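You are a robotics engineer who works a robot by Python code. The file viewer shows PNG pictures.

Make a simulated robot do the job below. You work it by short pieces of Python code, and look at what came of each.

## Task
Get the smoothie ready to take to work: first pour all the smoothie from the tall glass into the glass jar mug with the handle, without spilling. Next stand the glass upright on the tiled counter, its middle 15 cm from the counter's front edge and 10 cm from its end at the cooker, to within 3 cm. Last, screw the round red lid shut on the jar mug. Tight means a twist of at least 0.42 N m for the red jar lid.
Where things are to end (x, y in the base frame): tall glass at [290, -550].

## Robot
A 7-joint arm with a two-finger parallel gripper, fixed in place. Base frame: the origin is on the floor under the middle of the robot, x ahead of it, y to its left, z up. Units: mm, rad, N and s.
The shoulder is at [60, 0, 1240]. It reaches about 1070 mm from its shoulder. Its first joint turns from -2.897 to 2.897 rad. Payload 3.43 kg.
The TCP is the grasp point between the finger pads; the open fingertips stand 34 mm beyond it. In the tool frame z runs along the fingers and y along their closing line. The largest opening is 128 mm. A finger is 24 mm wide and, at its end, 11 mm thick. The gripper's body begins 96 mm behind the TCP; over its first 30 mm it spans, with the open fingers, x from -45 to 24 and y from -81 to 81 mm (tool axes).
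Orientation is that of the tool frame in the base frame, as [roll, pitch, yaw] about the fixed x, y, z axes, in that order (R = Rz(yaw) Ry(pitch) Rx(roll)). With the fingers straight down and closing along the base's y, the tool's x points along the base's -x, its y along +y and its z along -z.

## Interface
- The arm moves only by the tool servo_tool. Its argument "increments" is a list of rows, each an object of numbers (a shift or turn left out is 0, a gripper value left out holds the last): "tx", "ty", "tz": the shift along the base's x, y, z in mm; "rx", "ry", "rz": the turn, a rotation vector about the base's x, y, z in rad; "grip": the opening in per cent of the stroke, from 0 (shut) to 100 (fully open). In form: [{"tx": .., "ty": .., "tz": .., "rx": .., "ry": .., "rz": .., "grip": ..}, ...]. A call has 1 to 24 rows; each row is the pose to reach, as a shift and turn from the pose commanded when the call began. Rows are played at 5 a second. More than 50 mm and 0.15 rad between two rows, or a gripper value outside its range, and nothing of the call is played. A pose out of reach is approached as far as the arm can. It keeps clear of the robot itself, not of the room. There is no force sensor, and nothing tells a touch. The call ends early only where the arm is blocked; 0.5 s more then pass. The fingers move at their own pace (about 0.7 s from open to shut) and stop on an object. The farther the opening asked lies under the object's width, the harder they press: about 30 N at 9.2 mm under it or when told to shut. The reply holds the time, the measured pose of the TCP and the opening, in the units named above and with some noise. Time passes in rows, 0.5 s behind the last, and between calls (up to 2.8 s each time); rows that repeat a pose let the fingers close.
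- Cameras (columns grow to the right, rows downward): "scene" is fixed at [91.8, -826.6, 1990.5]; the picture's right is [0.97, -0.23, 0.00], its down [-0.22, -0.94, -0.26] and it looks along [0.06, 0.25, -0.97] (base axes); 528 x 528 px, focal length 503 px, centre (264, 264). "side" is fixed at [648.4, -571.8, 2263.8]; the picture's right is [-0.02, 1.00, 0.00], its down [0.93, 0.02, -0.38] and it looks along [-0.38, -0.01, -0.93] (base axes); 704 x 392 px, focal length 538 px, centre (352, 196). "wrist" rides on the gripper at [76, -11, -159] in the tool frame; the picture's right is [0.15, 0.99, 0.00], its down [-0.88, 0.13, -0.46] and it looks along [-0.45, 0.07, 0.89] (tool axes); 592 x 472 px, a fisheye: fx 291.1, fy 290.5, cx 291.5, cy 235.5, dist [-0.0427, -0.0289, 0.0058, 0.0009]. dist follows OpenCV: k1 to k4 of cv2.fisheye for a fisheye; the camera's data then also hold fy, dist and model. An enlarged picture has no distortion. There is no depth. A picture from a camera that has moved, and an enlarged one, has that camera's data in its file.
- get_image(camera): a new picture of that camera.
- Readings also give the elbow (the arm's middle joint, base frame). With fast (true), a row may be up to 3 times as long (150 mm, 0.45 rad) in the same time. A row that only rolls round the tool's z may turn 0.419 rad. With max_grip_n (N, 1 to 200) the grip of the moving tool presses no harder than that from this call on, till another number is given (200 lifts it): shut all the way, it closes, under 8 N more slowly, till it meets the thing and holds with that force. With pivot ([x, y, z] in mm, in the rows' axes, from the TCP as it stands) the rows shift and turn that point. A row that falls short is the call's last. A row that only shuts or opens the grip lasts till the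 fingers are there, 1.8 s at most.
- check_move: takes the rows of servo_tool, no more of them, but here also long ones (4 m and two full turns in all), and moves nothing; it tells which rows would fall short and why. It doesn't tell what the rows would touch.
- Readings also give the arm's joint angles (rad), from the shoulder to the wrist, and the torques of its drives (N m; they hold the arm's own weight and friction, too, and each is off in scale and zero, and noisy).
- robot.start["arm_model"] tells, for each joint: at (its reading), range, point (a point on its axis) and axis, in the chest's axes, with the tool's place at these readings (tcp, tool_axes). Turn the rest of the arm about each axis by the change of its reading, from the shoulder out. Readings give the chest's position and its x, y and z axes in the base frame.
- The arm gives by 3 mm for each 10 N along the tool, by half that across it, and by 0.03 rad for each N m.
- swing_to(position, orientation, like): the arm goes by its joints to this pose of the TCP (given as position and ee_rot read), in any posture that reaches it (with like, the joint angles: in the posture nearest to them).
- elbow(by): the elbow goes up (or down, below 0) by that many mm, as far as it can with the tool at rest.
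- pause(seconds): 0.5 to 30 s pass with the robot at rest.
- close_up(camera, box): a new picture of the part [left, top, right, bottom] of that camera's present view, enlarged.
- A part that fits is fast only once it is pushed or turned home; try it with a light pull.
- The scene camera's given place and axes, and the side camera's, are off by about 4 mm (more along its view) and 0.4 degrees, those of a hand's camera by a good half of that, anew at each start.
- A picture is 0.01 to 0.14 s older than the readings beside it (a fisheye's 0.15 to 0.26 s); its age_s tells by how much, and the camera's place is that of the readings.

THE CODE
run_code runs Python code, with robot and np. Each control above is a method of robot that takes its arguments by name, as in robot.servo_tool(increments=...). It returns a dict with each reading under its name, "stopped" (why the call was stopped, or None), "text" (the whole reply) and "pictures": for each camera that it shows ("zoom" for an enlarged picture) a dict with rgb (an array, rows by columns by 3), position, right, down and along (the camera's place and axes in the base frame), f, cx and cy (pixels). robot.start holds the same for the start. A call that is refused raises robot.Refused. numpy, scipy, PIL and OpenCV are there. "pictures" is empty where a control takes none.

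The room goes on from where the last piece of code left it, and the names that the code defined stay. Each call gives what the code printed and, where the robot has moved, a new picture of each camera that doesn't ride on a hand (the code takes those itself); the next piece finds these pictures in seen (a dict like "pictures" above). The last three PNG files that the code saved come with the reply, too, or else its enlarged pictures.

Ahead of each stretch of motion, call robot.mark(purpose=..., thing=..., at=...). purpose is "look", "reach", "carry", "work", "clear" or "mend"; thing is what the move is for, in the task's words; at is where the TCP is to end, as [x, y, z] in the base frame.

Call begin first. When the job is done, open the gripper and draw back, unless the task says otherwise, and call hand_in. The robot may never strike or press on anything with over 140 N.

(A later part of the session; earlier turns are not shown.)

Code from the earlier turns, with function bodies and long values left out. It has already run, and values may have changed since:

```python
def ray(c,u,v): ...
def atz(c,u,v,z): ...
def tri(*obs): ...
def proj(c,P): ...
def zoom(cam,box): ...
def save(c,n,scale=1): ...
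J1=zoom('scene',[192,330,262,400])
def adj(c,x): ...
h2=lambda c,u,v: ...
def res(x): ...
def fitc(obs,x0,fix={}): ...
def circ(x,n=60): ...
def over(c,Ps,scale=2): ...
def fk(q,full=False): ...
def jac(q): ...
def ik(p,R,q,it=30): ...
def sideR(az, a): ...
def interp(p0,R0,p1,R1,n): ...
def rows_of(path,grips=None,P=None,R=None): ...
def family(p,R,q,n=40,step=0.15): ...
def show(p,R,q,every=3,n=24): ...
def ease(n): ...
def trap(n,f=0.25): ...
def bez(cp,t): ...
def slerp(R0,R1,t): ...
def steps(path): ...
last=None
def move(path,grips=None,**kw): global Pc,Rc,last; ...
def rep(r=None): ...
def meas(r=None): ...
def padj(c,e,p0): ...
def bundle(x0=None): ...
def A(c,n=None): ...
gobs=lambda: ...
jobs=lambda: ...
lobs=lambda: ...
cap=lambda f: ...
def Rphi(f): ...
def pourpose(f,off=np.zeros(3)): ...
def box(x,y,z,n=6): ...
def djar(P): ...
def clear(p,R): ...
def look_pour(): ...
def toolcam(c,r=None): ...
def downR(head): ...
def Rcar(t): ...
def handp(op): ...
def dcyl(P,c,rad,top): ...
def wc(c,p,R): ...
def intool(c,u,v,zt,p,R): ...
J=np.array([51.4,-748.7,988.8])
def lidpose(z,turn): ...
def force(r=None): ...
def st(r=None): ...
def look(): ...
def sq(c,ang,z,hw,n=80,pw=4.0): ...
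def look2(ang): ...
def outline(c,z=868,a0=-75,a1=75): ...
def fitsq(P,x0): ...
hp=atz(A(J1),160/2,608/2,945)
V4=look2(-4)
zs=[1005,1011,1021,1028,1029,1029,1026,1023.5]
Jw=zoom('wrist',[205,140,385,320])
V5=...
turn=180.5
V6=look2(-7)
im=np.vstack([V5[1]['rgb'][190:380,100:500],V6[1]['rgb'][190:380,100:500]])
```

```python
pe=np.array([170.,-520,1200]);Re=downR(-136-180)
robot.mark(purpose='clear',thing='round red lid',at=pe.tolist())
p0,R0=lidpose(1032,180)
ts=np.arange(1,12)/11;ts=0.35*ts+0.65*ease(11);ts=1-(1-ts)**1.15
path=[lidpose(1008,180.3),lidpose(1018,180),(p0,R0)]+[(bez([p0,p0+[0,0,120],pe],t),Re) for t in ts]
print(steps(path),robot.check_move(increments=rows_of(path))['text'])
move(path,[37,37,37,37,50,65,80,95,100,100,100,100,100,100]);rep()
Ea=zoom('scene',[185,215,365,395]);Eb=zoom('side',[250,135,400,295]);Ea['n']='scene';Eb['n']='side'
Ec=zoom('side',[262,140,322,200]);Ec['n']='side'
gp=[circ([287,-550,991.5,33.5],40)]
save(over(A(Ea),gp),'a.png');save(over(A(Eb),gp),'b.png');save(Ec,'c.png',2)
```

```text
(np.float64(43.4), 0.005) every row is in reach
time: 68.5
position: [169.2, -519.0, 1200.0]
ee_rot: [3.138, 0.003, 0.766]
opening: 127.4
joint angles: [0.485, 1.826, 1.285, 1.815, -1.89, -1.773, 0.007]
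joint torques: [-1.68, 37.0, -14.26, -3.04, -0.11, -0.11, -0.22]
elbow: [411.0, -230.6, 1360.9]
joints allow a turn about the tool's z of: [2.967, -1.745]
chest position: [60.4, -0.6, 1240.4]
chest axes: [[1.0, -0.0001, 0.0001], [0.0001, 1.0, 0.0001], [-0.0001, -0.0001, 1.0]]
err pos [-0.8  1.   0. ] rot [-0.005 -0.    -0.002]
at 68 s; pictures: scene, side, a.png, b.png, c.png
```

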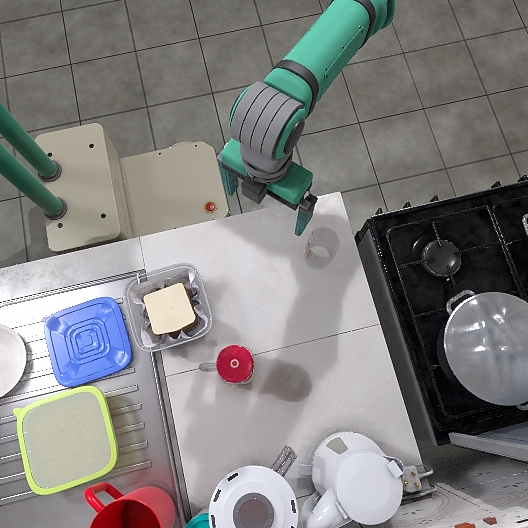

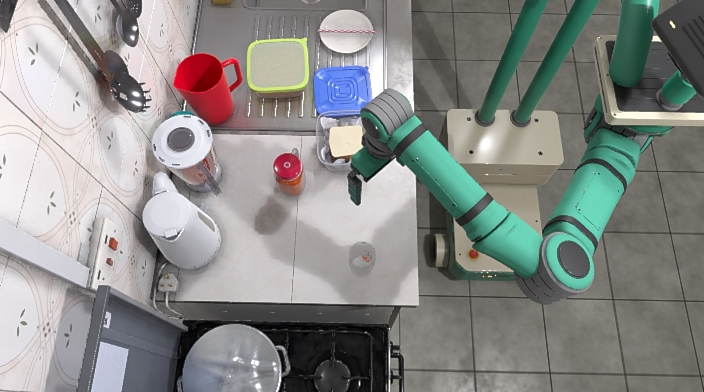

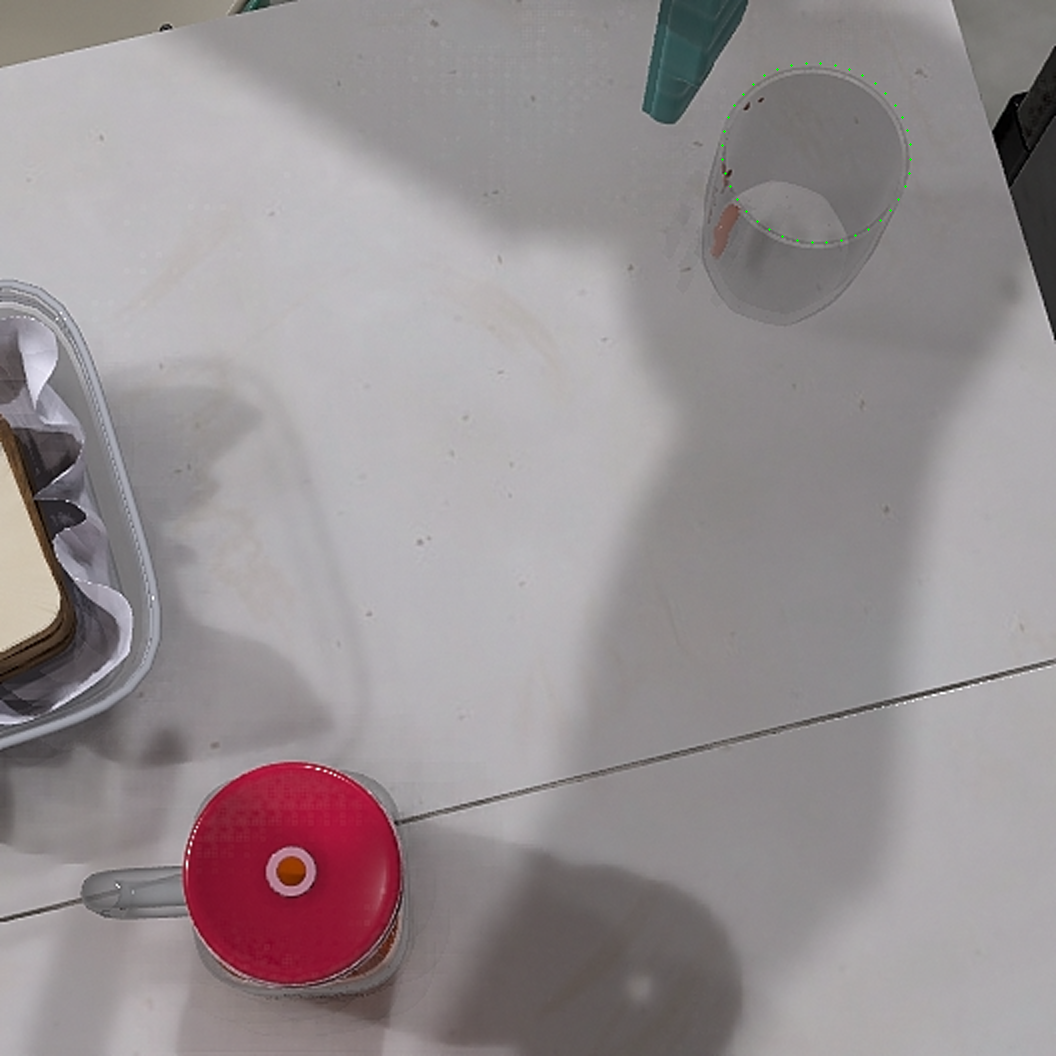

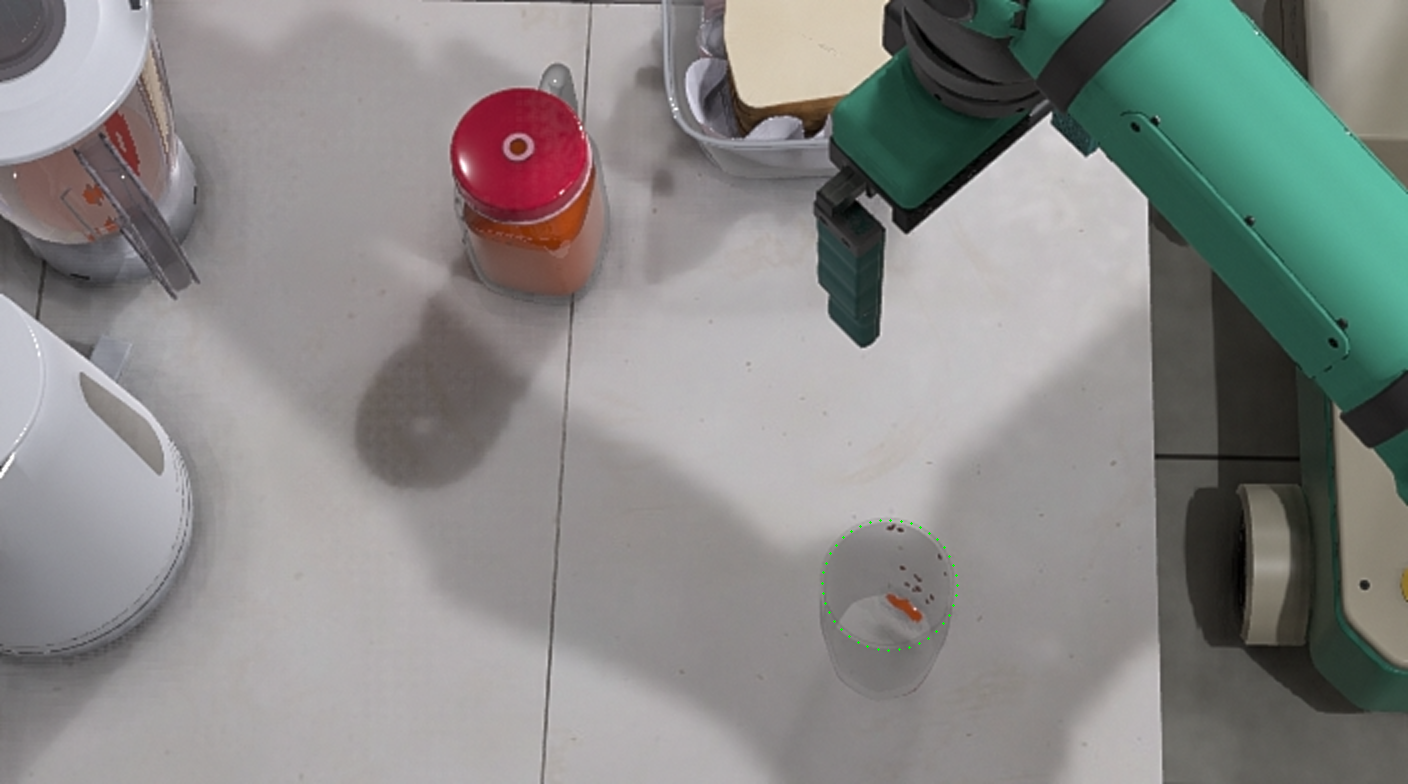

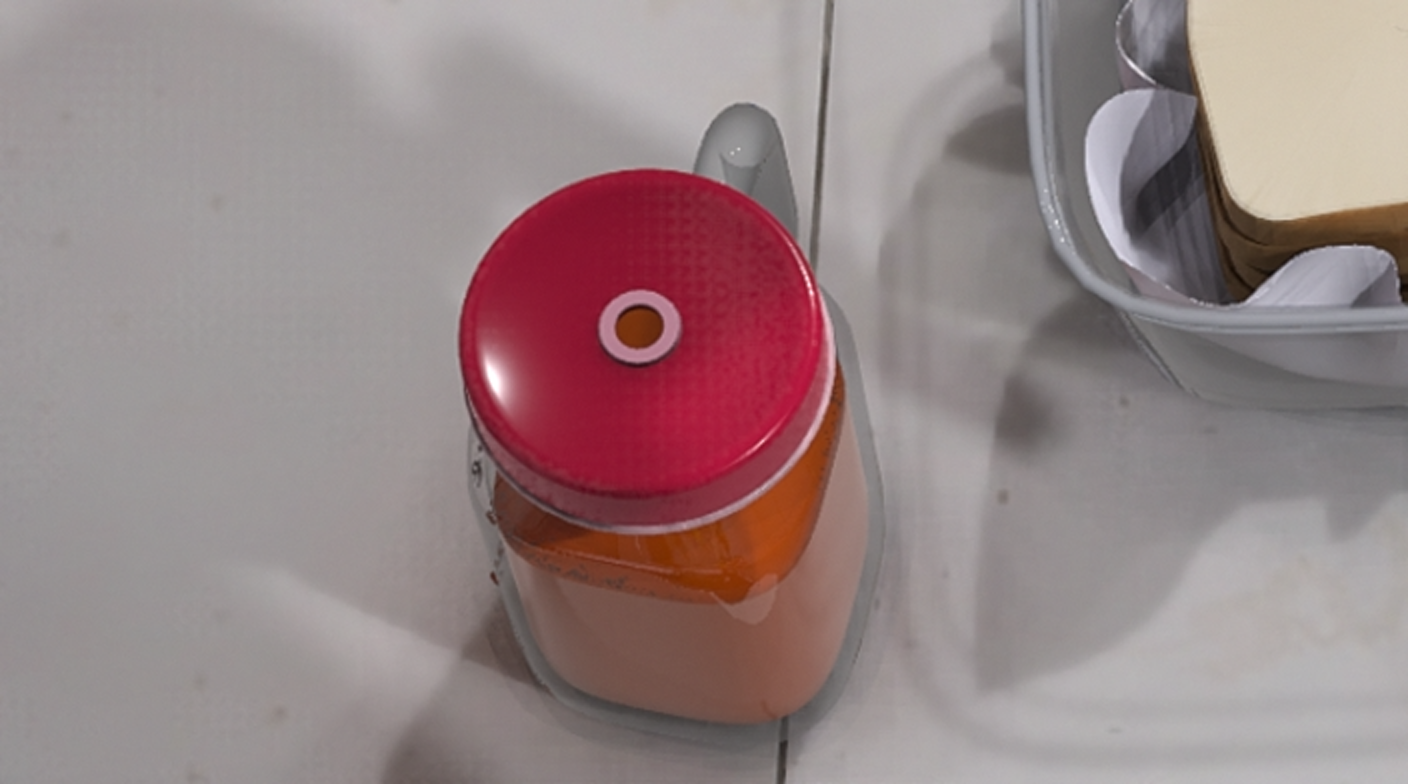

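Request:
hand_in()

```text
Handed in.
```

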